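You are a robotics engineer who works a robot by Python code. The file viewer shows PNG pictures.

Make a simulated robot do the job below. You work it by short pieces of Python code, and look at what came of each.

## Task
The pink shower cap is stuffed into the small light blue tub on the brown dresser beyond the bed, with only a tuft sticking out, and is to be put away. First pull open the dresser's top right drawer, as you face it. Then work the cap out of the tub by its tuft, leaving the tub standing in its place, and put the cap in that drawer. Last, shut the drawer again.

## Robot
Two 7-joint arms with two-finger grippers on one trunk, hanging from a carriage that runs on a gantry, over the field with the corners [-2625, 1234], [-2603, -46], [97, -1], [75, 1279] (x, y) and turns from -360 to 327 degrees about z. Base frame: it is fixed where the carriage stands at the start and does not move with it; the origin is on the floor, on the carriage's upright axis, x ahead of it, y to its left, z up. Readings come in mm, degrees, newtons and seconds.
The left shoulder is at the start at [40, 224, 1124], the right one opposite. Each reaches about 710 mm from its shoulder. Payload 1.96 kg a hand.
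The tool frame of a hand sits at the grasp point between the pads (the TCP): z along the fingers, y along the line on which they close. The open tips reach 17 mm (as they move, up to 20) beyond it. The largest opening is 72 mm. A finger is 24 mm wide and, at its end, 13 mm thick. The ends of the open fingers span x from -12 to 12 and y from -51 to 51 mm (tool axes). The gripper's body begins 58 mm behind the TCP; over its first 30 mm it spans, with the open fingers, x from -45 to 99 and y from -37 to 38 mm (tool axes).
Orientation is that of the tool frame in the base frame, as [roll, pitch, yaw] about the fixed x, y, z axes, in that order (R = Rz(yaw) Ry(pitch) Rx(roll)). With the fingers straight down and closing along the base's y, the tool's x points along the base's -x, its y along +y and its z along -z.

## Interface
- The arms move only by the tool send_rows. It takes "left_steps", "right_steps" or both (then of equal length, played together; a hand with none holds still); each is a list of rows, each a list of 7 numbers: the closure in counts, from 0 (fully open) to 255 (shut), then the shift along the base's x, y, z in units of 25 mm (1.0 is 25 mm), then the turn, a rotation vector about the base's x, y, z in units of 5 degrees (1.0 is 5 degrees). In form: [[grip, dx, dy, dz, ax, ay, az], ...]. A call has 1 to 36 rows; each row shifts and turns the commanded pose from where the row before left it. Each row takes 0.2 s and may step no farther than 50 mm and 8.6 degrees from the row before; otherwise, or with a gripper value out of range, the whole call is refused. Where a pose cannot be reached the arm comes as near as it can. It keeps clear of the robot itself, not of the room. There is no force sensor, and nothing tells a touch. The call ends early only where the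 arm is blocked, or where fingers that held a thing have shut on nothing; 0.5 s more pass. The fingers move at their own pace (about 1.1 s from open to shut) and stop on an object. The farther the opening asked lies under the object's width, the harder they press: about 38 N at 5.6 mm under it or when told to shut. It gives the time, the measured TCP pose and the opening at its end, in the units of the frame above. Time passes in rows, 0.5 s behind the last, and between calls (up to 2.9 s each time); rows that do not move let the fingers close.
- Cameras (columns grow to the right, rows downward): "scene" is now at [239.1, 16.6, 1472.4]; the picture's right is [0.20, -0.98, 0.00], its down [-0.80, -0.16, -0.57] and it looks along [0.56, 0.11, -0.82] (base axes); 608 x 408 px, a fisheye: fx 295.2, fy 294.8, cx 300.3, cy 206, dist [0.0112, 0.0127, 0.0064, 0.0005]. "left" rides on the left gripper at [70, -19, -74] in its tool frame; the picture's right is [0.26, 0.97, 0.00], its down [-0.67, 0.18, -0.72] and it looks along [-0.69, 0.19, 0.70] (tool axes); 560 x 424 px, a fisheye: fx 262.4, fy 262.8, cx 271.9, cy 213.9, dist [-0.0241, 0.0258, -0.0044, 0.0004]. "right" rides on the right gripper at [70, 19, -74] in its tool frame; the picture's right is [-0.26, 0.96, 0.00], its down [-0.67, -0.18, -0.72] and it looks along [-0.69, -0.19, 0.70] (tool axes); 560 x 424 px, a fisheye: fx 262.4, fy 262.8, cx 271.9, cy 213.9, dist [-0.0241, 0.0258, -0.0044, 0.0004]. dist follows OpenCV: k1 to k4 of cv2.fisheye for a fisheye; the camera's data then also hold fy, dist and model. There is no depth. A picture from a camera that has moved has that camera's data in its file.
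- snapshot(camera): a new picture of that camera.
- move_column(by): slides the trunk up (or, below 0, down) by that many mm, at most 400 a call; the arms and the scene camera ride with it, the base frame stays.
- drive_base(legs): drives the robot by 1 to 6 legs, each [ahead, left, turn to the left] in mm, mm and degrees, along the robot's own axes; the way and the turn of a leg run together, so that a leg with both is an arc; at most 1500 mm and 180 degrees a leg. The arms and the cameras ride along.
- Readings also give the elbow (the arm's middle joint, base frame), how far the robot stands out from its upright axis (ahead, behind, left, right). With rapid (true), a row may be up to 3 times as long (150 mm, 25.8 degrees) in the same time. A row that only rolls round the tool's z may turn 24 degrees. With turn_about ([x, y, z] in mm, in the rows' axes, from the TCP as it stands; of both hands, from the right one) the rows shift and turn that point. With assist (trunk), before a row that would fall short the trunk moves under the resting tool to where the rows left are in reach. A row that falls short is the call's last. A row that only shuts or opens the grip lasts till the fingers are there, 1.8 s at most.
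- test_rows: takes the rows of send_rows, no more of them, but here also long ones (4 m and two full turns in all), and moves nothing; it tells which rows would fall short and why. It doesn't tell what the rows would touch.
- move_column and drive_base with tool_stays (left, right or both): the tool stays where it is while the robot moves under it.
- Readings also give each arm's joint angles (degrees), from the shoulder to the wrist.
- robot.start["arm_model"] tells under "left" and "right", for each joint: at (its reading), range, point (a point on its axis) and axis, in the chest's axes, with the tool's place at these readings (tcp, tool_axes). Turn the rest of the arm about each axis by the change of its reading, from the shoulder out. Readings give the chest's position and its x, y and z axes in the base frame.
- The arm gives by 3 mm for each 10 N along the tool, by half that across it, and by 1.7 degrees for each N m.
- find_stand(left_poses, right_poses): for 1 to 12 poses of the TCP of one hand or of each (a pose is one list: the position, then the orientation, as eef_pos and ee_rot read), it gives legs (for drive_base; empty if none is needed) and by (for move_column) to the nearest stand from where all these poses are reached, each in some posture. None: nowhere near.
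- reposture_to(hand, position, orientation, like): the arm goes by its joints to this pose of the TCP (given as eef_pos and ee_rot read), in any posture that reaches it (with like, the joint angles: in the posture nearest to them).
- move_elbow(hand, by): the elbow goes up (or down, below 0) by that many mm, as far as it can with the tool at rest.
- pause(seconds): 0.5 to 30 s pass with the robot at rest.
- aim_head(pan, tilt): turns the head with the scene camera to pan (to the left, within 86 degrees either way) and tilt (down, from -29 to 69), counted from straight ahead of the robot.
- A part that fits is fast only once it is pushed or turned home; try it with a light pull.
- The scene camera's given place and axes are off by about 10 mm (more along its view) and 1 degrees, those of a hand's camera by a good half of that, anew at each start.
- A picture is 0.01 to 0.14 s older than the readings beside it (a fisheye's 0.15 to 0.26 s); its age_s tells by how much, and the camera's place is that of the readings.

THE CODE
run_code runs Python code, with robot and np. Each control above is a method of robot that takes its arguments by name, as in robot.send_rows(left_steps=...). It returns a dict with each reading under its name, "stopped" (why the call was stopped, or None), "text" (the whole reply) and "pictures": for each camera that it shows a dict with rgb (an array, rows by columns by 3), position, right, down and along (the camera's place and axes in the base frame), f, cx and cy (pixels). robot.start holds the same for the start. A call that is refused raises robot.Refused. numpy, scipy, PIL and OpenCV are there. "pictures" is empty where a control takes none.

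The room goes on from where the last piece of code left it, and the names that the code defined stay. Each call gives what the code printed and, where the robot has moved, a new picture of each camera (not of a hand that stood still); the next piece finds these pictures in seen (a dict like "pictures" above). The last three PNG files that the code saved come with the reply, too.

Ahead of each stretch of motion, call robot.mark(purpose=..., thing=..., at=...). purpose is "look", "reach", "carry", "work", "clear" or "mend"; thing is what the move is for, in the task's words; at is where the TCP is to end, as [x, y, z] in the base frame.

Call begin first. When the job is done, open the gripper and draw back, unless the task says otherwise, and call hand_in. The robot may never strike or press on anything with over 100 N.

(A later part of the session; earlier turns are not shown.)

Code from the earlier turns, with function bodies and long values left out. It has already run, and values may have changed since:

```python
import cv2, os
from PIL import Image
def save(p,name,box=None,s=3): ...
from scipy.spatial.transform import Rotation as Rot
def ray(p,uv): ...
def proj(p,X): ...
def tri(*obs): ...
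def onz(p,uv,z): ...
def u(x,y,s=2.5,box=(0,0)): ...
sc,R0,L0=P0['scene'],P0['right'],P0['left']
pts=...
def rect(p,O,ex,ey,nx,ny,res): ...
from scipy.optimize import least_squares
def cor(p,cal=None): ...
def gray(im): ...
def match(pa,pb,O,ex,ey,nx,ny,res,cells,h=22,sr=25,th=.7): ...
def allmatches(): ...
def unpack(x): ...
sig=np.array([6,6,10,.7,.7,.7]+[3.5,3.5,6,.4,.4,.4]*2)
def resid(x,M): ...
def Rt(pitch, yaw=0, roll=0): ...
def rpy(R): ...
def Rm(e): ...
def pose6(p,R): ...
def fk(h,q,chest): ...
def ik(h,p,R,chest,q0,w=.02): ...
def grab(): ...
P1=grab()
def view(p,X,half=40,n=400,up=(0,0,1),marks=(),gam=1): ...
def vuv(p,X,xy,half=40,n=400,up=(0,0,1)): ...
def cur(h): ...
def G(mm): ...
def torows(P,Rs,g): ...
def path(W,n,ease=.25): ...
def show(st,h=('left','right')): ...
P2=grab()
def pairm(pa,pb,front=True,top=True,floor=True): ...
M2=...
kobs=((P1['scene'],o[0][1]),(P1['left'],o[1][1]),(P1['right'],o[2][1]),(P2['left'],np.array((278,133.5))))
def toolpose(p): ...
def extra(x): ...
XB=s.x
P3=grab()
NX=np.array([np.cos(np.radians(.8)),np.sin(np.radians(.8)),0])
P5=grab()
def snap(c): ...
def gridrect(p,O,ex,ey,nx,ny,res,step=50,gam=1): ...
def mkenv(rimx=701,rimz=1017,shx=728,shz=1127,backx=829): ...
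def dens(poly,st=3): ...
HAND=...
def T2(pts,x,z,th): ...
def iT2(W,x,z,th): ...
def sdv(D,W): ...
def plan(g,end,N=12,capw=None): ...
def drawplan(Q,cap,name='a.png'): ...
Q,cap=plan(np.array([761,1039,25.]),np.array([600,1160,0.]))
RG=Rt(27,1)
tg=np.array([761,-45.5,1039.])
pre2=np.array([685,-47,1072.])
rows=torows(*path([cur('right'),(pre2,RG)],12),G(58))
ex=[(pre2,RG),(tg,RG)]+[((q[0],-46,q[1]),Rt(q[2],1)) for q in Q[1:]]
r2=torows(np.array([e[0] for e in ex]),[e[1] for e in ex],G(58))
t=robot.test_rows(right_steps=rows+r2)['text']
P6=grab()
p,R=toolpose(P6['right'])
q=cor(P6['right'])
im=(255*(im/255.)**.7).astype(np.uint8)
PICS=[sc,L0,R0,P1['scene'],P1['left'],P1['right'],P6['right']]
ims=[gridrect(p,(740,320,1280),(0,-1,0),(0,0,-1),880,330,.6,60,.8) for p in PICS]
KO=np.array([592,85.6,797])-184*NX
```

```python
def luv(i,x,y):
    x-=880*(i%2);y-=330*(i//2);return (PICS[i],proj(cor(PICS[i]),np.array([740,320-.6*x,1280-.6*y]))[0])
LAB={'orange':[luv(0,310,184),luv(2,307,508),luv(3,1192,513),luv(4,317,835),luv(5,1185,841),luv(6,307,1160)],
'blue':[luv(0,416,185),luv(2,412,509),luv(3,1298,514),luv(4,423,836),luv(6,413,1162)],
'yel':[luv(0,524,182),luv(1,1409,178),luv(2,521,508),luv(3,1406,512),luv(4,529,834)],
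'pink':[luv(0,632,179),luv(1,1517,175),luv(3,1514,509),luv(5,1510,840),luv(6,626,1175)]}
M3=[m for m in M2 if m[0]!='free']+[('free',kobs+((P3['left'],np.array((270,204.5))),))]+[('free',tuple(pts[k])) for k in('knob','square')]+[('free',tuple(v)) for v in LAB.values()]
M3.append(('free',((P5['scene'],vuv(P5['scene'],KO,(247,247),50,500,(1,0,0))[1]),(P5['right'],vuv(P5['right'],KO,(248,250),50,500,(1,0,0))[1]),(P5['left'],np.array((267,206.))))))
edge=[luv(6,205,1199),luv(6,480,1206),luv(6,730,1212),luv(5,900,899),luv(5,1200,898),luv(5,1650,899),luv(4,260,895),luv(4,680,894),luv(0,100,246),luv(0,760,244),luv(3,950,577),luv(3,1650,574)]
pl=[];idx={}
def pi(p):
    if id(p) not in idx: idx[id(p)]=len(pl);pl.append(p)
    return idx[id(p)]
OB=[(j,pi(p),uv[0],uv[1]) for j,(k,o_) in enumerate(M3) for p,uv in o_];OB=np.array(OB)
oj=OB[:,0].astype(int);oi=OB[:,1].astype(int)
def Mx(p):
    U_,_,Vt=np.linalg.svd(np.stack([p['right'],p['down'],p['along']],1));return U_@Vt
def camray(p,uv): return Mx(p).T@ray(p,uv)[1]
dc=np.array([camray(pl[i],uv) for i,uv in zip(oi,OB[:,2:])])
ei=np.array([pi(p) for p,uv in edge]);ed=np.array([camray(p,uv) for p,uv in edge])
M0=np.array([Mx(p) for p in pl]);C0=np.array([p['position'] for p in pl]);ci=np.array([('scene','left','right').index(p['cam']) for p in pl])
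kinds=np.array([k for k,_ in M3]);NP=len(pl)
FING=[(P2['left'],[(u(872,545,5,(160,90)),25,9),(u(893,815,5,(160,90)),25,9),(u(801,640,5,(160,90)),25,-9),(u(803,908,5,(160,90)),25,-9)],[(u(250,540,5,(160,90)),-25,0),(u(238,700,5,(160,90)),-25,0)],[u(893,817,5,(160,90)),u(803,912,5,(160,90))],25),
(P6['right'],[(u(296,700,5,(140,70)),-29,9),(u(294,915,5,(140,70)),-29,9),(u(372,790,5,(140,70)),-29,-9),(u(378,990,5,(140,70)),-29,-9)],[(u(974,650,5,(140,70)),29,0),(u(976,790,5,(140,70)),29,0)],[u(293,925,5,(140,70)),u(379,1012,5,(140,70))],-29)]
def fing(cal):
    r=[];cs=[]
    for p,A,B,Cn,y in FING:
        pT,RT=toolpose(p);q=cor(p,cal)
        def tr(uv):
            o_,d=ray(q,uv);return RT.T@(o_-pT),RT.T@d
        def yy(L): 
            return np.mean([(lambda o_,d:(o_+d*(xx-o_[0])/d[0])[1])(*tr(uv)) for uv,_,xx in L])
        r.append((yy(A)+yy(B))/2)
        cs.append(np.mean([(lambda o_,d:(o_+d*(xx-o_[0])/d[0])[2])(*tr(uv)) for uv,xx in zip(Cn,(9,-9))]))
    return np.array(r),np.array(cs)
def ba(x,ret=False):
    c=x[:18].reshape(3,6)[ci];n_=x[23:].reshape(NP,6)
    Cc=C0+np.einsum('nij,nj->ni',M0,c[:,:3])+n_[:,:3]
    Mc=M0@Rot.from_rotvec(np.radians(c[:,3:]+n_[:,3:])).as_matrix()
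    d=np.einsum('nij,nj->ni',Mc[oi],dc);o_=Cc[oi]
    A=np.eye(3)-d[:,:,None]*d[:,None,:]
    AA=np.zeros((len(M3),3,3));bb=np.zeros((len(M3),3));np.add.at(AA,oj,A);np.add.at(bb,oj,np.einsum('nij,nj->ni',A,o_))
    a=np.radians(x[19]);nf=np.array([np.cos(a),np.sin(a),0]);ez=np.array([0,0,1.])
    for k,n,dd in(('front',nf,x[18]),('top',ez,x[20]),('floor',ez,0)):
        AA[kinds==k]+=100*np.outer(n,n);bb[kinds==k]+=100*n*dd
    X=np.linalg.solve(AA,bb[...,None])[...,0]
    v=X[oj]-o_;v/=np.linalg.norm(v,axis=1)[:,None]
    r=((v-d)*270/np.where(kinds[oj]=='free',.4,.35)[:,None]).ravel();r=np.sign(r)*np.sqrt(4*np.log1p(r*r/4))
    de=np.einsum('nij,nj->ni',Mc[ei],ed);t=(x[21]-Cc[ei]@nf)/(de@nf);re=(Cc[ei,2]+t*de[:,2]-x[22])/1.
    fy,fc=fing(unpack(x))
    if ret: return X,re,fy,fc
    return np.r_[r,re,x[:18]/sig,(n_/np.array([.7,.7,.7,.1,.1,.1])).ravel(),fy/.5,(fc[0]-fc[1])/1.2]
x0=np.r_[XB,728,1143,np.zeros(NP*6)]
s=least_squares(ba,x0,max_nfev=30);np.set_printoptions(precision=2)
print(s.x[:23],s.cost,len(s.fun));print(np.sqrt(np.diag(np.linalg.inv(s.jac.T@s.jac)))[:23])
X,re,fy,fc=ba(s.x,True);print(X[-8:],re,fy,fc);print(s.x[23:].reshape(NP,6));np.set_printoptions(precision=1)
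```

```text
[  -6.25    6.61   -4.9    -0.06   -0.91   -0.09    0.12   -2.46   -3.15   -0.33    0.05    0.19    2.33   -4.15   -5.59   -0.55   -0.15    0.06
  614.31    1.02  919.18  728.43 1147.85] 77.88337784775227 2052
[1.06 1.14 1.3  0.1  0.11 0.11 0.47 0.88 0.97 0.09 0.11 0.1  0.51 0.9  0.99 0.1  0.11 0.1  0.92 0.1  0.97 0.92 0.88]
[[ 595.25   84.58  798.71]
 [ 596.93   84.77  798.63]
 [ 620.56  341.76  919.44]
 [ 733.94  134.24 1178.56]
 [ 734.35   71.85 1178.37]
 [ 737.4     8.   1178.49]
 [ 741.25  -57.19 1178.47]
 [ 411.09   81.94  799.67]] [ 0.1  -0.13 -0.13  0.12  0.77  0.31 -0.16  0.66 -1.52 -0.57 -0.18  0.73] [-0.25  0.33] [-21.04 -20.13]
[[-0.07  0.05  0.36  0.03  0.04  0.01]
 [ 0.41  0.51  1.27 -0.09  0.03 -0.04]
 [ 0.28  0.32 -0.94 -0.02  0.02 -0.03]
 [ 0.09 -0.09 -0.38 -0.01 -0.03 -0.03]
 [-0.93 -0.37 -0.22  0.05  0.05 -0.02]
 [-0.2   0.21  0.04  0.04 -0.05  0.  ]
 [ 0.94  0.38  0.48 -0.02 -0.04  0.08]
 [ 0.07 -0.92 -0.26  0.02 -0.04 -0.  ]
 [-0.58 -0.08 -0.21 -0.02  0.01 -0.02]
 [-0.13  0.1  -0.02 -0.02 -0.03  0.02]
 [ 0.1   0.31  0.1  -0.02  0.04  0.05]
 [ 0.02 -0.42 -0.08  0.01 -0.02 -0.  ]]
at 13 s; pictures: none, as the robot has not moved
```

```python
CAL=unpack(s.x);XB2=s.x.copy()
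Image.fromarray(np.vstack([np.hstack([gridrect(P6['right'],(x,60,1180),(0,-1,0),(0,0,-1),550,480,.4,20,.7) for x in (706,729,772)]),
 np.hstack([gridrect(p,(772,60,1100),(0,-1,0),(0,0,-1),550,450,.4,20) for p in (P5['scene'],P1['left'],P5['right'])]),
 np.hstack([gridrect(p,(860,60,1020),(0,-1,0),(-1,0,0),550,450,.4,20) for p in (P5['scene'],P1['left'],P5['right'])])])).save('a.png')
```

```text
at 13 s; pictures: a.png
```

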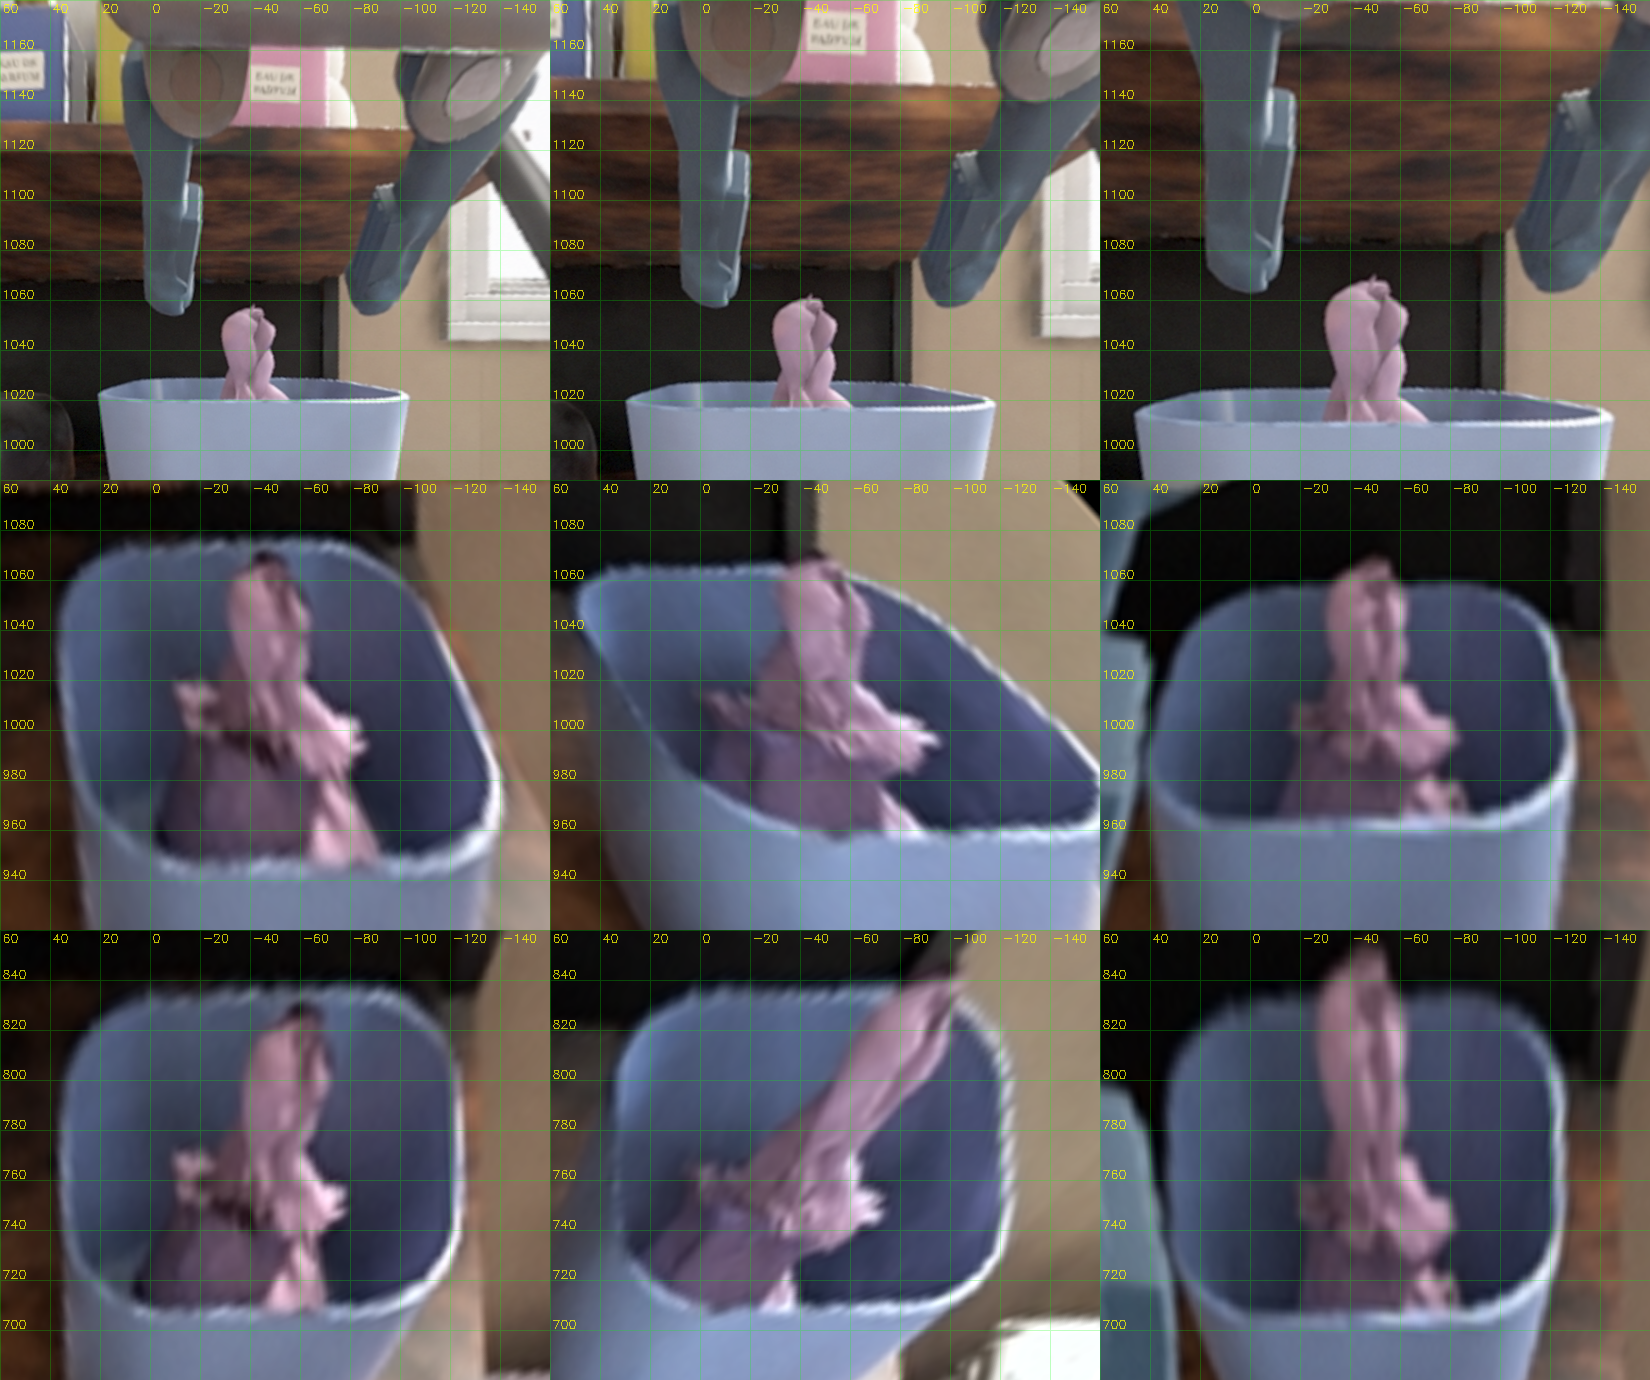

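```python
ENV,D1,D2=mkenv(706,1020,729,1132,836)
tg=np.array([767.5,-45.5,1043.])
Pp,Rp=path([((684.8,-47,1071.2),RG),((735,-45.8,1053),RG),(tg,RG)],6,.35)
print([round(float(sdv(D2,T2(HAND,p[0],p[2],27)).min()),1) for p in Pp])
st=robot.send_rows(right_steps=torows(Pp,Rp,G(58)));show(st)
```

```text
[35.7, 32.1, 26.1, 27.8, 22.3, 18.2, 13.7]
t 15.1 stopped None chest [89.9, 7.2, 1123.6]
left [403.0, 83.8, 802.0] [-179.7, 50.0, 173.1] 21.6 [85.7, -7.4, 51.9, 115.9, 79.1, 67.5, 27.9] [347.5, 229.6, 1089.6]
right [768.6, -44.5, 1041.9] [179.9, 62.9, -179.0] 58.0 [119.8, 6.4, 34.6, 66.5, 34.3, 14.5, -13.1] [404.8, -172.8, 1234.6]
at 15 s; pictures: scene, right
```

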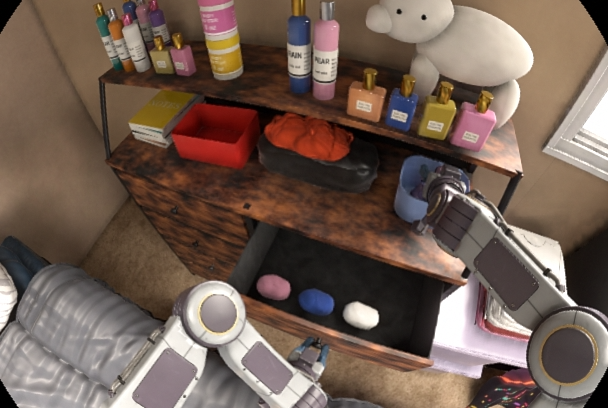

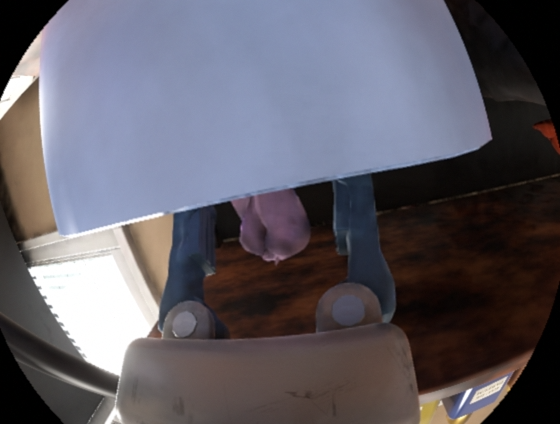

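```python
P7=grab()
print('tip',tri((cor(P7['right']),(276,264)),(cor(P6['right']),u(695,528,5,(140,70)))))
st=robot.send_rows(right_steps=[[255,0,0,0,0,0,0]]);show(st,['right'])
```

```text
tip (array([ 772.6,  -49.5, 1070.1]), array([0., 0.]))
t 17.2 stopped None chest [89.8, 7.1, 1123.6]
right [767.4, -43.4, 1041.9] [-179.8, 62.9, -178.8] 24.2 [119.8, 6.2, 34.5, 66.3, 34.3, 14.3, -13.2] [407.7, -170.5, 1234.4]
at 17 s; pictures: scene, right
```

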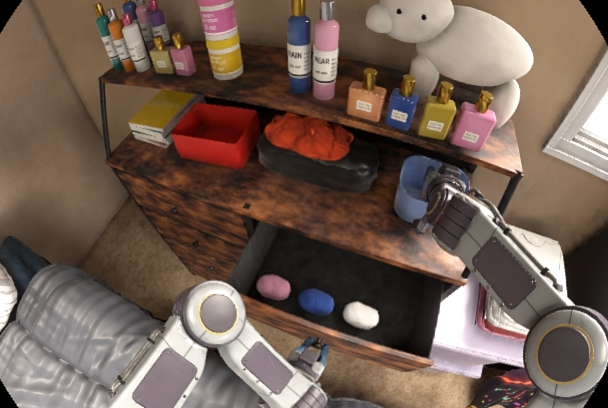

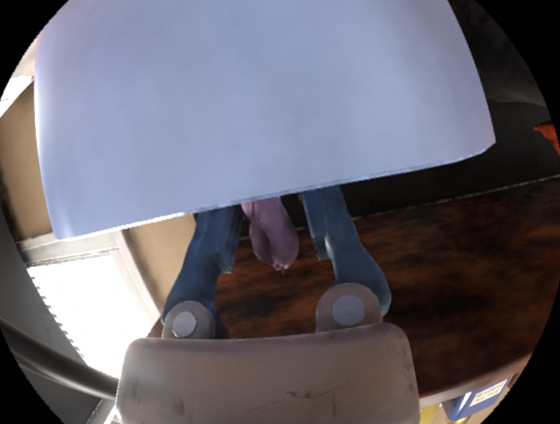

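```python
P8=grab()
prof=[(34,923),(46,933),(46,958),(34,988),(34,1003),(18,1020),(18,1058),(6,1070)]
CAPW=dens([(771+r,z) for r,z in prof]+[(771-r,z) for r,z in prof[::-1]])
g=np.array([768,1042.3,27.]);cap=iT2(CAPW,*g)
def plan2(init,cap,sub=4,wr=2.):
    a0,a1=init[0],init[-1]
    def f(v):
        Q=np.vstack([a0,v.reshape(-1,3),a1]);r=[]
        for i in range(len(Q)-1):
          L=np.linalg.norm((Q[i+1]-Q[i])*(1,1,2))/20
          for t in np.arange(1,sub+1)/sub:
            q=Q[i]+(Q[i+1]-Q[i])*t
            a=sdv(D2,T2(HAND,*q));W=T2(cap,*q);b=sdv(D1,W)
            r+=[np.sqrt(L*np.exp(-a/3).sum())*30,np.sqrt(L*np.exp(-b/3).sum())*30]
        return np.r_[r,(np.diff(Q,2,axis=0)*(1,1,2)).ravel()*1.5,(np.diff(Q,axis=0)*(1,1,wr)).ravel()*.3]
    s=least_squares(f,init[1:-1].ravel(),diff_step=1e-4,max_nfev=25)
    return np.vstack([a0,s.x.reshape(-1,3),a1])
init=np.array([g,(760,1060,23),(748,1078,17),(733,1090,8),(717,1098,-2),(700,1108,-10),(685,1122,-13),(668,1137,-13),(648,1148,-10),(625,1153,-5),(600,1155,0)],float)
Q=plan2(init,cap,3,3);drawplan(Q,cap)
Image.fromarray(np.hstack([gridrect(p,(860,80,1020),(0,-1,0),(-1,0,0),400,550,.4,20) for p in (P5['scene'],P7['scene'],P8['scene'])])).save('b.png')
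```

```text
[ 768.  1042.3   27. ] 12.9 7.0
[ 758.6 1060.3   21. ] 12.3 7.4
[ 747.1 1076.4   13.8] 27.5 9.3
[ 733.1 1087.3    4.2] 32.3 11.3
[ 718.  1096.    -6.5] 22.8 11.6
[ 701.9 1108.1  -14.6] 15.4 15.1
[ 684.4 1121.3  -18. ] 25.7 11.9
[ 666.2 1134.1  -17. ] 41.6 6.2
[ 646.3 1146.   -11.9] 61.7 14.2
[ 624.3 1152.4   -5.9] 84.1 29.7
[ 600. 1155.    0.] 109.0 48.7
at 17 s; pictures: a.png, b.png
```

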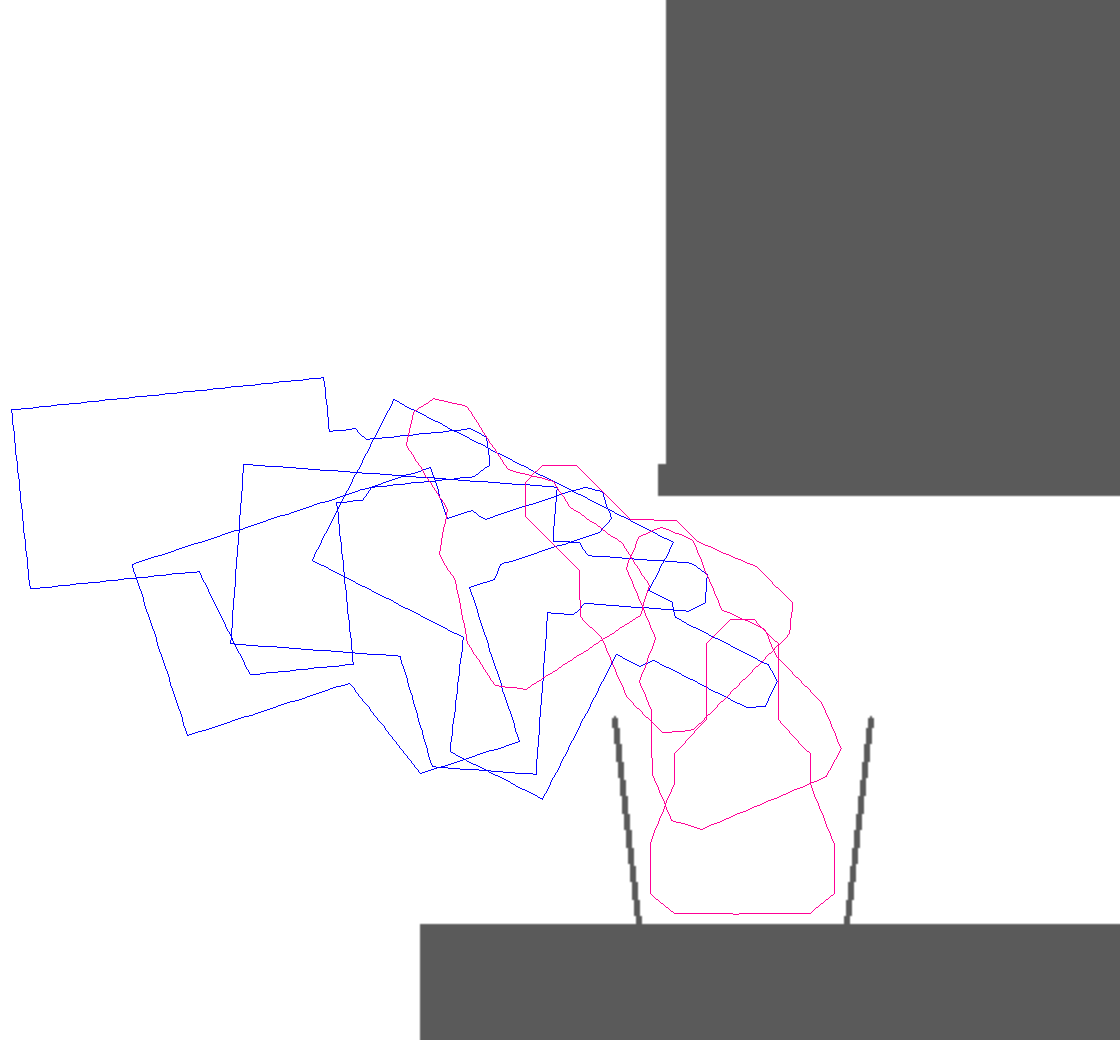

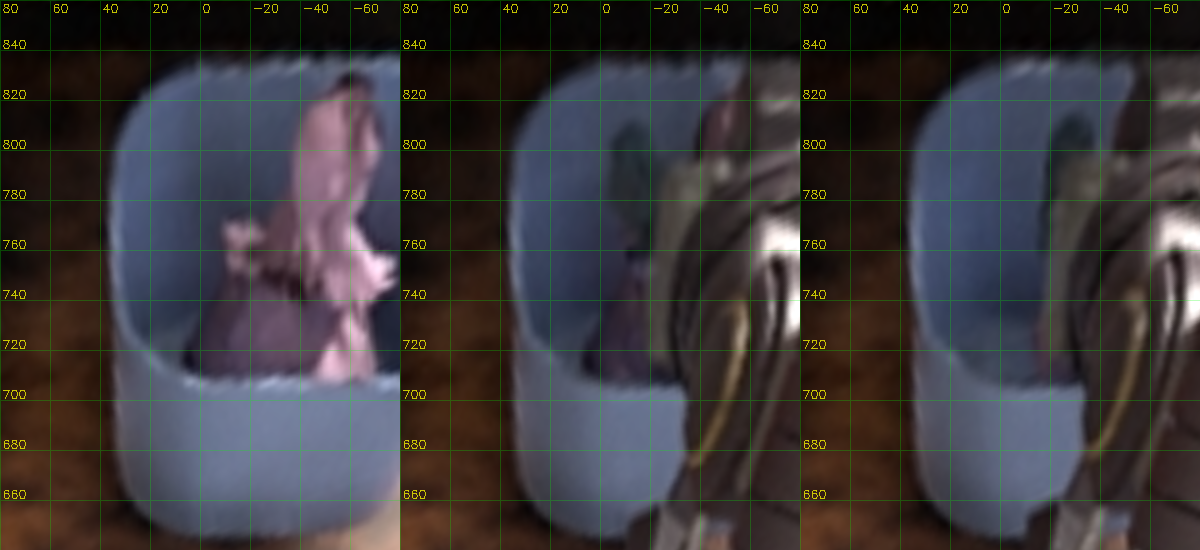

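```python
def q2w(q,y=-45.): return (np.array([q[0],y,q[1]]),Rt(q[2],1))
robot.mark(purpose="work",thing="pink shower cap, out of the tub by its tuft",at=[600,-45,1155])
q1=np.array([757,1061,20.])
st=robot.send_rows(right_steps=torows(*path([q2w(g),q2w(q1)],4,.35),255));show(st,['right'])
```

```text
t 18.5 stopped None chest [89.8, 7.1, 1123.6]
right [755.6, -47.0, 1062.1] [179.8, 69.9, -179.0] 21.3 [123.5, 7.8, 33.9, 74.9, 34.0, 24.7, -10.0] [402.9, -178.7, 1248.9]
at 18 s; pictures: scene, right
```

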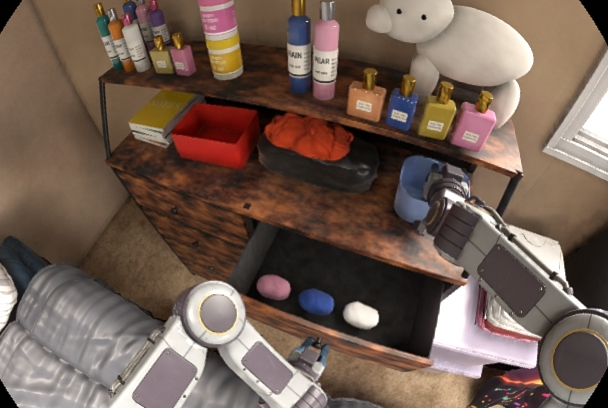

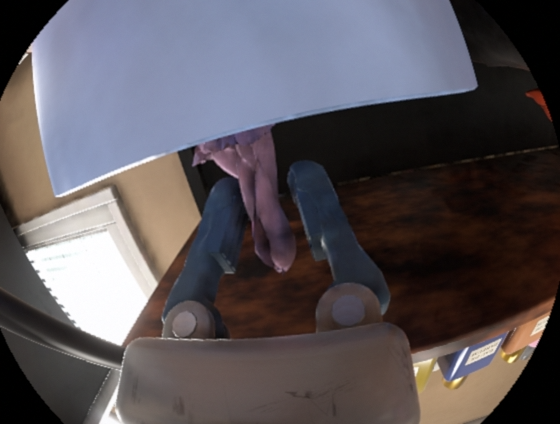

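```python
P9=grab()
q2=np.array([716,1097,-7.5])
st=robot.send_rows(right_steps=torows(*path([q2w(q1),q2w(Q[2]),q2w(Q[3]),q2w(q2)],8,.3),255));show(st,['right'])
```

```text
t 20.4 stopped None chest [89.8, 7.1, 1123.6]
right [715.9, -45.5, 1098.5] [-0.3, 82.7, 1.1] 21.3 [124.5, 7.1, 32.7, 90.3, 40.0, 63.3, 2.1] [397.5, -176.5, 1252.5]
at 20 s; pictures: scene, right
```

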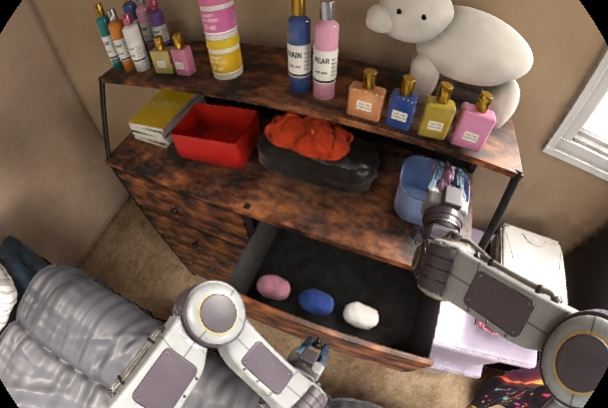

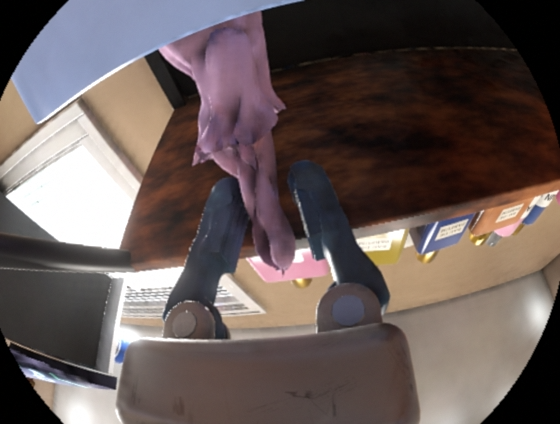

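```python
P10=grab()
W=[q2,(700,1107,-17),(684,1119,-22),(667,1132,-22),(648,1145,-18),(625,1152,-12),(595,1152,-4)]
Pp,Rp=path([q2w(np.array(q,float)) for q in W],12,.25)
cl=[]
for p,R in zip(Pp,Rp):
    q=(p[0],p[2],-np.degrees(np.arcsin(R[2,2])));Wc=T2(cap,*q);d=sdv(D1,Wc)
    cl.append((d[Wc[:,1]<1075].min(),d[Wc[:,1]>=1075].min(),sdv(D2,T2(HAND,*q)).min()))
cl=np.array(cl);print(cl.T)
rows=torows(Pp,Rp,255)
t=robot.test_rows(right_steps=rows)['text'];print(t)
if 'every row' in t and cl.min()>8:
    st=robot.send_rows(right_steps=rows);show(st)
```

```text
[[ 16.2  16.3  16.5  16.9  15.6  15.3  12.1  17.   24.6  36.3  44.5  48.9  50.7]
 [ 11.2  11.5  14.2  17.3  15.9   4.4   5.2   5.7  11.4  22.9  39.   50.1  55.6]
 [ 21.7  20.8  19.3  17.3  23.5  32.6  46.   58.8  72.3  86.1  99.8 109.  113.6]]
every row is in reach
at 20 s; pictures: scene
```

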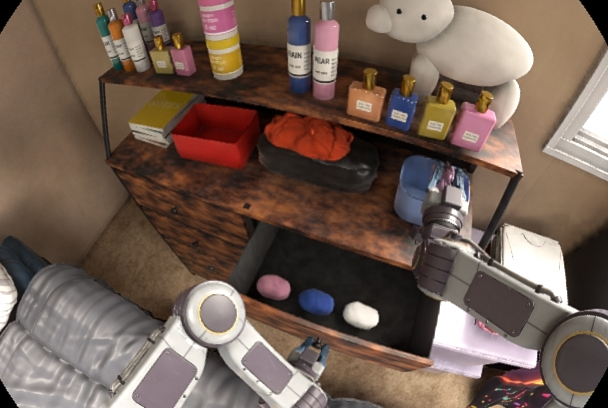

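```python
W=[q2,(700,1105,-18),(684,1113,-24),(666,1125,-24),(646,1139,-20),(622,1148,-13),(590,1150,-3)]
Pp,Rp=path([q2w(np.array(q,float)) for q in W],13,.25)
cl=[]
for p,R in zip(Pp,Rp):
    q=(p[0],p[2],-np.degrees(np.arcsin(R[2,2])));Wc=T2(cap,*q);d=sdv(D1,Wc)
    cl.append((d[Wc[:,1]<1075].min(),d[Wc[:,1]>=1075].min(),sdv(D2,T2(HAND,*q)).min()))
cl=np.array(cl);print(cl.T)
rows=torows(Pp,Rp,255)
t=robot.test_rows(right_steps=rows)['text'];print(t)
if 'every row' in t and cl.min()>7:
    st=robot.send_rows(right_steps=rows);show(st)
```

```text
[[ 16.2  16.5  17.   17.4  16.7  13.6  11.5  10.   16.1  28.8  39.1  46.2  49.6  50.9]
 [ 11.2  11.5  14.   17.9  20.9  12.2   8.4   8.9  11.8  18.9  32.6  47.1  57.2  59.7]
 [ 21.7  20.9  20.   18.4  22.9  31.9  43.4  56.1  68.8  81.6  94.6 106.6 114.6 118.7]]
every row is in reach
t 23.6 stopped None chest [89.6, 7.1, 1123.6]
left [402.5, 83.8, 802.0] [-179.6, 50.1, 173.1] 21.6 [85.7, -7.4, 51.9, 116.0, 79.2, 67.4, 27.9] [347.5, 229.6, 1089.6]
right [591.3, -46.2, 1150.2] [1.5, 87.3, 2.6] 21.3 [73.5, 37.1, 123.1, 124.6, 47.1, 93.2, -69.2] [408.9, -296.8, 1074.3]
at 24 s; pictures: scene, right
```

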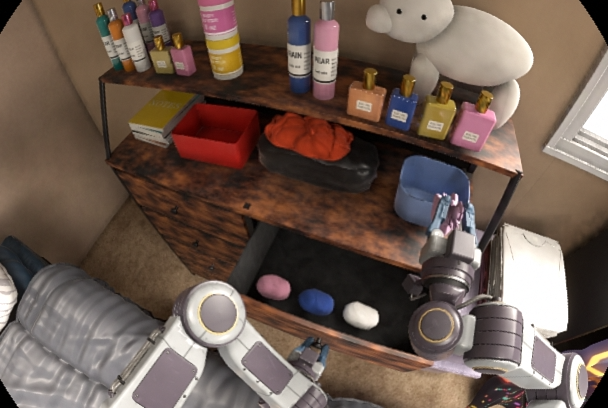

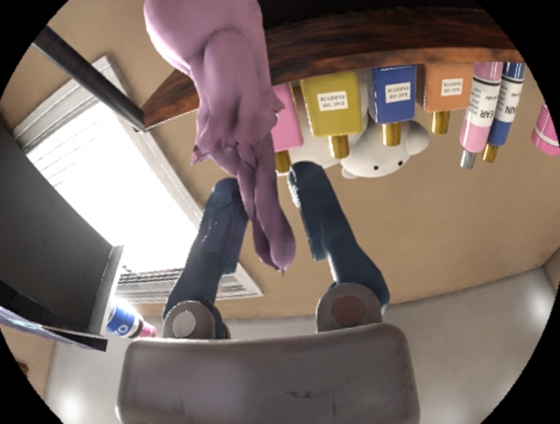

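```python
P11=grab()
Image.fromarray(np.vstack([np.hstack([gridrect(p,(700,340,z),(0,-1,0),(-1,0,0),800,430,.7,40,gam=.5) for p in(P5['scene'],P5['right'])]) for z in(715,745,885)])).save('a.png')
print('sock',tri((cor(P5['scene']),(361.5,315)),(cor(P5['right']),u(775,182))),tri((cor(P5['scene']),(274,287)),(cor(P5['right']),u(1021,183))))
chest=(89.7,7.1,1123.6,10.7);q0=np.array(st['right_joint angles'])
c0=(np.array([590.5,-46,1150.]),Rt(-3,1))
for name,pit,yaw,p in (('A',32,-78,(540,-90,836)),('A2',38,-65,(545,-95,836)),('C',88,90,(530,-5,800))):
    Rz=Rt(pit,yaw);up=np.array([p[0],p[1],1040.])
    Pp,Rp=path([c0,(up,Rz),(np.array(p,float),Rz)],30)
    print(name,robot.test_rows(right_steps=torows(Pp,Rp,255))['text'])
    q=q0
    for i in range(0,31,5):
        q,e,PP=ik('right',Pp[i],Rp[i],chest,q);print('   ',Pp[i],q,round(e,1),PP[3],PP[5])
```

```text
sock (array([532.1,   4.3, 730.6]), array([0.7, 0.7])) (array([522.8, 244.9, 723.8]), array([0.5, 0.5]))
A right hand would fall short: row 7, 8, 9, 10, 11, 12, 13, 14, 15, 16, 17 (row 7: joint 6 at its end (1 is at the shoulder); short by 9.0 mm and 6.0 degrees; the last pose is in reach with the trunk moved by 50.0 mm; with assist the robot looks for a place from which the rows are in reach)
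    [ 590.5  -46.  1150. ] [ 74.   36.7 122.5 124.3  47.2  93.5 -68.8] 0.0 [ 410.4 -298.5 1076.4] [ 417.8  -49.1 1141. ]
    [ 577.4  -57.4 1144.7] [ 65.9  27.3 130.2 122.6  38.2 111.4 -82. ] 0.0 [ 412.6 -261.1 1041.3] [ 408.2  -21.9 1151.8]
    [ 554.8  -77.1 1113.5] [ 73.8  36.2 110.5 121.2   0.1 115.  -91.6] 60.7 [ 410.7 -294.2 1070.1] [ 426.8  -29.5 1141.9]
    [ 541.4  -88.8 1063.2] [ 59.6  33.8 120.9 114.2  -0.  115.  -82.1] 122.4 [ 395.5 -289.  1019.7] [ 462.8  -38.  1108.7]
    [540.  -90.  997.4] [ 51.   27.4 124.  103.3  -0.  115.  -72. ] 128.8 [ 383.3 -265.4  983.5] [ 492.2  -24.  1056.7]
    [540.  -90.  895.1] [ 48.1  15.9 118.1  79.6  -0.1 115.  -61.2] 88.7 [ 376.  -214.3  961.5] [520.6  19.4 962. ]
    [540. -90. 836.] [  53.6  -22.9   89.8    2.   -81.8  115.  -130.3] 11.5 [328.1 -45.4 987.4] [518.7  56.7 920.6]
A2 right hand would fall short: row 7, 8, 9, 10, 11, 12, 13, 14, 15, 16, 17 (row 7: joint 6 at its end (1 is at the shoulder); short by 5.0 mm and 3.0 degrees; another posture of the arm reaches the last pose; with assist the robot looks for a place from which the rows are in reach)
    [ 590.5  -46.  1150. ] [ 74.   36.7 122.5 124.3  47.2  93.5 -68.8] 0.0 [ 410.4 -298.5 1076.4] [ 417.8  -49.1 1141. ]
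    [ 578.4  -59.1 1142.3] [ 63.7  27.8 132.8 123.7  37.4 109.1 -84.6] 0.0 [ 409.2 -264.7 1034.2] [ 408.3  -29.2 1153.4]
    [ 557.5  -81.5 1108.5] [ 68.3  35.5 117.4 123.    0.1 115.  -96.3] 46.0 [ 406.1 -293.6 1051.9] [ 422.2  -36.4 1147.2]
    [ 545.8  -94.1 1057.5] [ 53.8  32.8 128.3 117.8  -0.  115.  -88.7] 98.1 [ 386.1 -288.6 1001. ] [ 453.7  -48.2 1115.6]
    [545.  -95.  990.3] [ 46.5  29.1 128.5 110.6  -0.  115.  -79.9] 94.9 [ 371.8 -275.9  972. ] [ 471.9  -37.4 1064.6]
    [545.  -95.  892.1] [ 43.   23.9 121.   97.2  -0.  115.  -69.3] 58.0 [ 362.2 -253.4  952. ] [483.3  -8.7 982.9]
    [545. -95. 836.] [ 42.1  18.8 116.7  85.8  -0.  115.  -63.8] 32.3 [ 358.6 -230.5  943.1] [489.   11.1 933.4]
C right hand would fall short: row 7, 8, 9, 10, 11, 12, 13, 14, 15, 16, 17, 18 (row 7: joint 3, 7 at its end (1 is at the shoulder); short by 6.0 mm and 7.0 degrees; another posture of the arm reaches the last pose; with assist the robot looks for a place from which the rows are in reach)
    [ 590.5  -46.  1150. ] [ 74.   36.7 122.5 124.3  47.2  93.5 -68.8] 0.0 [ 410.4 -298.5 1076.4] [ 417.8  -49.1 1141. ]
    [ 575.3  -35.7 1146.3] [  47.9   24.1  147.   129.6    6.    89.2 -144. ] 0.1 [ 380.9 -259.   977.4] [ 407.9  -69.4 1174. ]
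    [ 549.2  -18.  1119.4] [  47.5    6.8  147.   126.4    2.4  111.3 -172. ] 57.0 [ 377.7 -181.5  964.9] [ 391.5  -29.3 1193.2]
    [ 532.8   -6.9 1072.2] [  39.8   -2.2  147.   117.8   24.   115.  -172. ] 129.4 [ 346.9 -145.6  939. ] [ 397.3   22.3 1144.6]
    [ 530.    -5.  1005.1] [  35.1   -4.8  147.   105.    39.6  115.  -172. ] 155.5 [ 328.1 -136.8  925.5] [ 418.5   55.8 1079.6]
    [530.   -5.  876.8] [  29.1   -1.7  147.    92.3   47.5  107.1 -172. ] 112.1 [ 310.4 -154.4  907.8] [440.1  53.8 986.3]
    [530.  -5. 800.] [  77.1  -12.2  116.1    2.    84.    27.6 -158.2] 30.7 [ 397.3  -80.8 1079.7] [567.3   8.8 964.7]
at 24 s; pictures: scene, a.png
```

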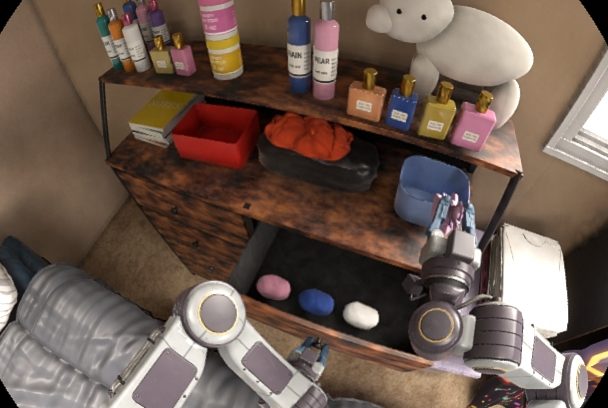

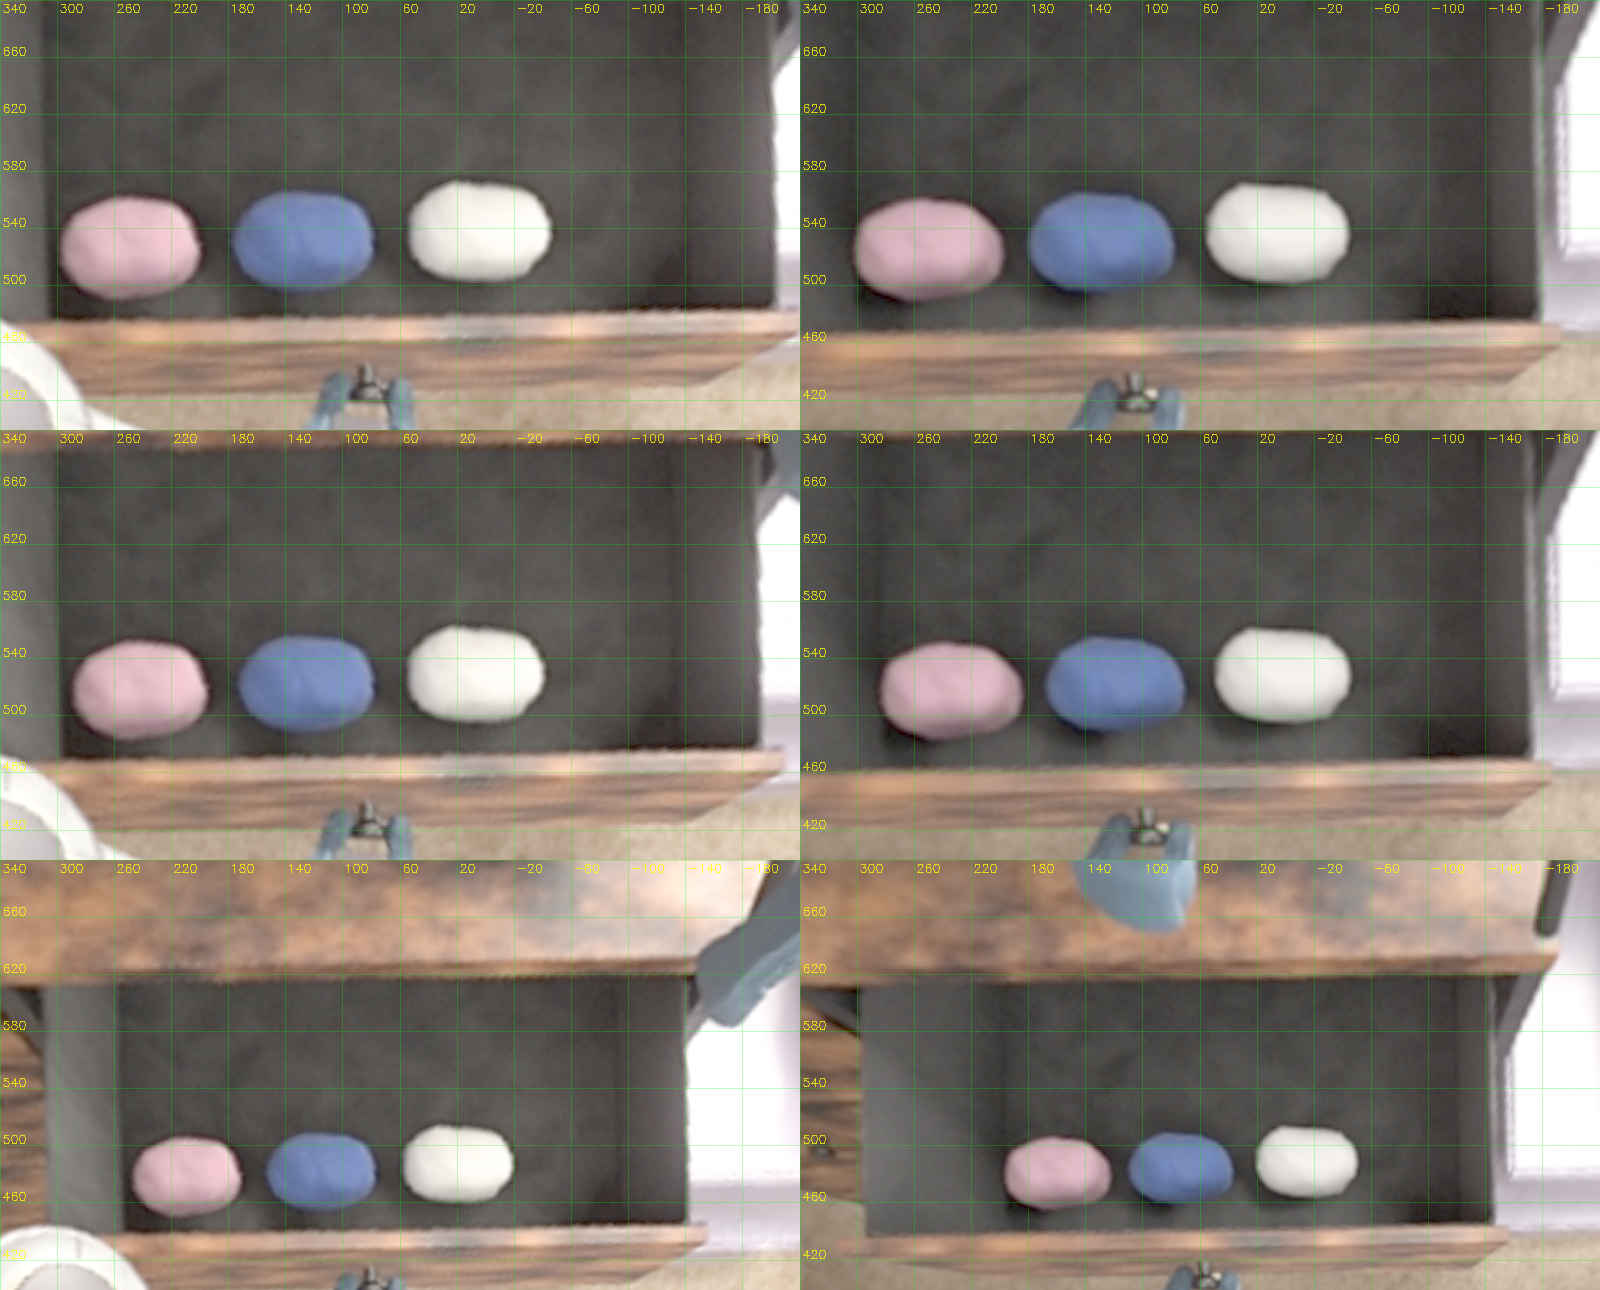

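```python
def cappts():
    o=[]
    for z in np.arange(923,1071,6):
        r=np.interp(z,[p[1] for p in prof],[p[0] for p in prof])
        o+=[(771+r*np.cos(a),-45+r*np.sin(a),z) for a in np.linspace(0,2*np.pi,24,endpoint=False)]
    return (np.array(o)-np.array([768,-45,1042.3]))@RG
CAP3=cappts()
def boxp(x,y,z,st=8): return np.array(np.meshgrid(*[np.linspace(a,b,max(2,int((b-a)/st)+1)) for a,b in(x,y,z)])).reshape(3,-1).T
cyl=lambda r,z0,z1:np.array([(r*np.cos(a),r*np.sin(a),z) for a in np.linspace(0,6.28,20) for z in np.arange(z0,z1,8)])
H3=np.vstack([boxp((-12,12),(-45,45),(-58,20)),boxp((-45,45),(-38,38),(-95,-58)),boxp((45,99),(-8,45),(-110,-58)),cyl(40,-130,-95),cyl(52,-215,-130)])
def sbox(P,lo,hi):
    d=np.maximum(np.array(lo)-P,P-np.array(hi));return np.linalg.norm(np.maximum(d,0),axis=1)+np.minimum(d.max(1),0)
OBS={'front':((427,-156,700),(443,325,893)),'right':((430,-145,700),(800,-140,885)),'top':((613,-182,885),(950,860,920)),'socks':((490,-43,700),(566,295,757)),'shelf':((729,-182,1132),(950,860,1400)),'tub':((706,-126,919),(836,36,1021))}
def clr(p,R):
    o={}
    for n,Pn in(('hand',H3),('cap',CAP3)):
        Wp=Pn@R.T+p;d={k:sbox(Wp,*b).min() for k,b in OBS.items()};k=min(d,key=d.get);o[n]=(k,round(float(d[k])))
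    return o
qu=np.array([105,-10,20,70,-30,80,-60.])
for pit,yaw in((27,-85),(30,-75),(33,-65),(36,-60),(40,-55),(45,-50)):
    R=Rt(pit,yaw);Wc=CAP3@R.T;bc=Wc[:24*8].mean(0)
    p=np.array([556,-91-bc[1],713-Wc[:,2].min()])
    q,e,PP=ik('right',p,R,chest,qu);q2_,e2,PP2=ik('right',p+(0,0,195),R,chest,q)
    print(pit,yaw,p,clr(p,R),q,round(e,1),PP[3],'| up',q2_,round(e2,1),PP2[3])
```

```text
27 -85 [556.  -88.  832.3] {'hand': ('socks', 13), 'cap': ('socks', 2)} [  55.5  -21.2   94.2    4.7  -58.   115.  -106.2] 0.0 [338.  -50.6 993.3] | up [ 84.6 -22.  117.    2.   -6.1 115.  -78.4] 76.5 [ 376.4  -42.7 1114.3]
30 -75 [556.  -93.1 834.1] {'hand': ('right', 13), 'cap': ('socks', 2)} [  53.4  -22.3   89.     2.   -84.   112.4 -133.9] 0.8 [328.7 -47.4 985.7] | up [  79.9  -22.9   99.1    2.   -53.8  115.  -127.9] 79.7 [ 369.6  -37.9 1087.6]
33 -65 [556.  -97.6 835.5] {'hand': ('right', 2), 'cap': ('socks', 2)} [ 46.1  17.  111.6  79.2  -0.2 115.  -62.6] 30.3 [ 368.7 -219.2  952.9] | up [ 54.3  30.6 125.4 109.2  -0.  115.  -83.9] 103.5 [ 388.8 -278.2  999. ]
36 -60 [ 556.  -101.7  836.6] {'hand': ('right', -1), 'cap': ('socks', 1)} [ 44.2  20.7 113.4  86.8  -0.2 115.  -66.2] 20.5 [ 363.9 -237.2  949.9] | up [ 51.4  31.1 129.4 112.8   0.  115.  -88. ] 92.5 [ 382.6 -282.4  991.2]
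40 -55 [ 556.  -106.7  837.6] {'hand': ('right', -2), 'cap': ('socks', 1)} [ 41.7  23.2 116.9  92.6  -0.4 115.  -71.2] 9.3 [ 357.2 -250.1  945.7] | up [ 47.7  30.4 134.9 115.7  -0.  115.  -93.2] 82.3 [ 375.2 -282.8  980.2]
45 -50 [ 556.  -112.1  837.9] {'hand': ('right', -2), 'cap': ('right', 1)} [ 44.5  26.8 109.6  96.5 -22.6 115.  -90.2] 0.1 [ 362.8 -263.7  955.9] | up [ 43.4  28.4 141.7 118.   -0.  115.  -99.8] 73.9 [ 366.5 -278.1  966.2]
at 24 s; pictures: none, as the robot has not moved
```

```python
def Rlay(tilt,lean,az):
    return Rot.from_euler('z',az,degrees=True).as_matrix()@Rot.from_euler('y',-lean,degrees=True).as_matrix()@Rt(27+tilt,90)
qu=np.array([112,12,40,90,30,-20,-80.])
for tilt,lean,az in((70,25,0),(80,25,0),(80,32,0),(90,30,0),(80,25,-15),(70,25,-15),(80,30,10)):
  R=Rlay(tilt,lean,az);Wc=CAP3@R.T
  for x in (580,600):
    p=np.array([x,-126-Wc[:,1].min(),714-Wc[:,2].min()])
    q,e,PP=ik('right',p,R,chest,qu,.1);q2_,e2,PP2=ik('right',np.array([535,p[1],980]),R,chest,q,.1)
    print(tilt,lean,az,p,clr(p,R),q.round(),round(e,1),PP[3].round(),'| up',q2_.round(),round(e2,1))
```

```text
70 25 0 [580.   -3.3 793.5] {'hand': ('socks', -2), 'cap': ('socks', -1)} [104. -10.  30.  77.  43.  -2. -76.] 0.2 [ 407.  -98. 1160.] | up [136.  -2.  46. 101.  54. -17. -73.] 0.2
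70 25 0 [600.   -3.3 793.5] {'hand': ('socks', 1), 'cap': ('socks', 12)} [102. -11.  28.  71.  41.  -5. -79.] 0.2 [ 407.  -96. 1152.] | up [137.  -2.  46. 101.  54. -17. -73.] 0.2
80 25 0 [580.   -3.1 778.9] {'hand': ('socks', -17), 'cap': ('socks', -5)} [ 97. -21.  24.  64.  50. -12. -75.] 0.4 [ 388.  -59. 1128.] | up [135. -11.  45.  93.  62. -24. -74.] 0.2
80 25 0 [600.   -3.1 778.9] {'hand': ('socks', -4), 'cap': ('socks', 8)} [ 94. -22.  20.  56.  48. -16. -78.] 0.5 [ 387.  -57. 1116.] | up [135. -12.  44.  93.  61. -25. -74.] 0.3
80 32 0 [580.   -3.1 777.7] {'hand': ('socks', -16), 'cap': ('socks', -3)} [ 96. -21.  25.  67.  53.  -3. -70.] 0.3 [ 386.  -56. 1124.] | up [134. -11.  47.  97.  66. -15. -69.] 0.2
80 32 0 [600.   -3.1 777.7] {'hand': ('socks', -3), 'cap': ('socks', 7)} [ 94. -22.  22.  60.  51.  -6. -74.] 0.4 [ 386.  -56. 1115.] | up [134. -11.  47.  97.  65. -16. -69.] 0.3
90 30 0 [580.   -6.7 762.6] {'hand': ('socks', -21), 'cap': ('socks', -6)} [ 79. -23.  37.  36.  72.   2. -93.] 3.6 [ 369.  -48. 1057.] | up [125. -15.  52.  82.  84. -17. -79.] 0.4
90 30 0 [600.   -6.7 762.6] {'hand': ('socks', -9), 'cap': ('socks', 6)} [ 76. -23.  37.  28.  70.   1. -99.] 8.4 [ 366.  -48. 1047.] | up [124. -15.  52.  82.  84. -17. -79.] 0.5
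80 25 -15 [580.   -2.2 778.9] {'hand': ('socks', -16), 'cap': ('socks', -9)} [ 89. -23.  27.  45.  62. -20. -75.] 1.7 [ 380.  -49. 1093.] | up [126. -13.  50.  79.  78. -27. -73.] 0.3
80 25 -15 [600.   -2.2 778.9] {'hand': ('socks', -4), 'cap': ('socks', -3)} [ 85. -23.  26.  35.  63. -21. -82.] 5.8 [ 377.  -50. 1077.] | up [124. -12.  53.  78.  82. -24. -75.] 0.5
70 25 -15 [580.   -2.8 793.5] {'hand': ('socks', -2), 'cap': ('socks', -7)} [101. -15.  30.  69.  50. -10. -65.] 0.3 [ 400.  -80. 1146.] | up [133.  -6.  48.  94.  62. -22. -63.] 0.2
70 25 -15 [600.   -2.8 793.5] {'hand': ('socks', 1), 'cap': ('socks', 3)} [ 98. -16.  28.  61.  48. -13. -69.] 0.4 [ 399.  -77. 1136.] | up [134.  -6.  47.  94.  62. -23. -63.] 0.2
80 30 10 [580.   -2.8 778.1] {'hand': ('socks', -14), 'cap': ('socks', -1)} [ 99. -18.  25.  74.  47.   2. -78.] 0.2 [ 394.  -69. 1138.] | up [137.  -8.  46. 102.  59. -12. -76.] 0.2
80 30 10 [600.   -2.8 778.1] {'hand': ('socks', -3), 'cap': ('right', 14)} [ 97. -18.  23.  67.  45.  -1. -81.] 0.3 [ 395.  -69. 1130.] | up [137.  -8.  46. 102.  59. -12. -76.] 0.2
at 24 s; pictures: none, as the robot has not moved
```

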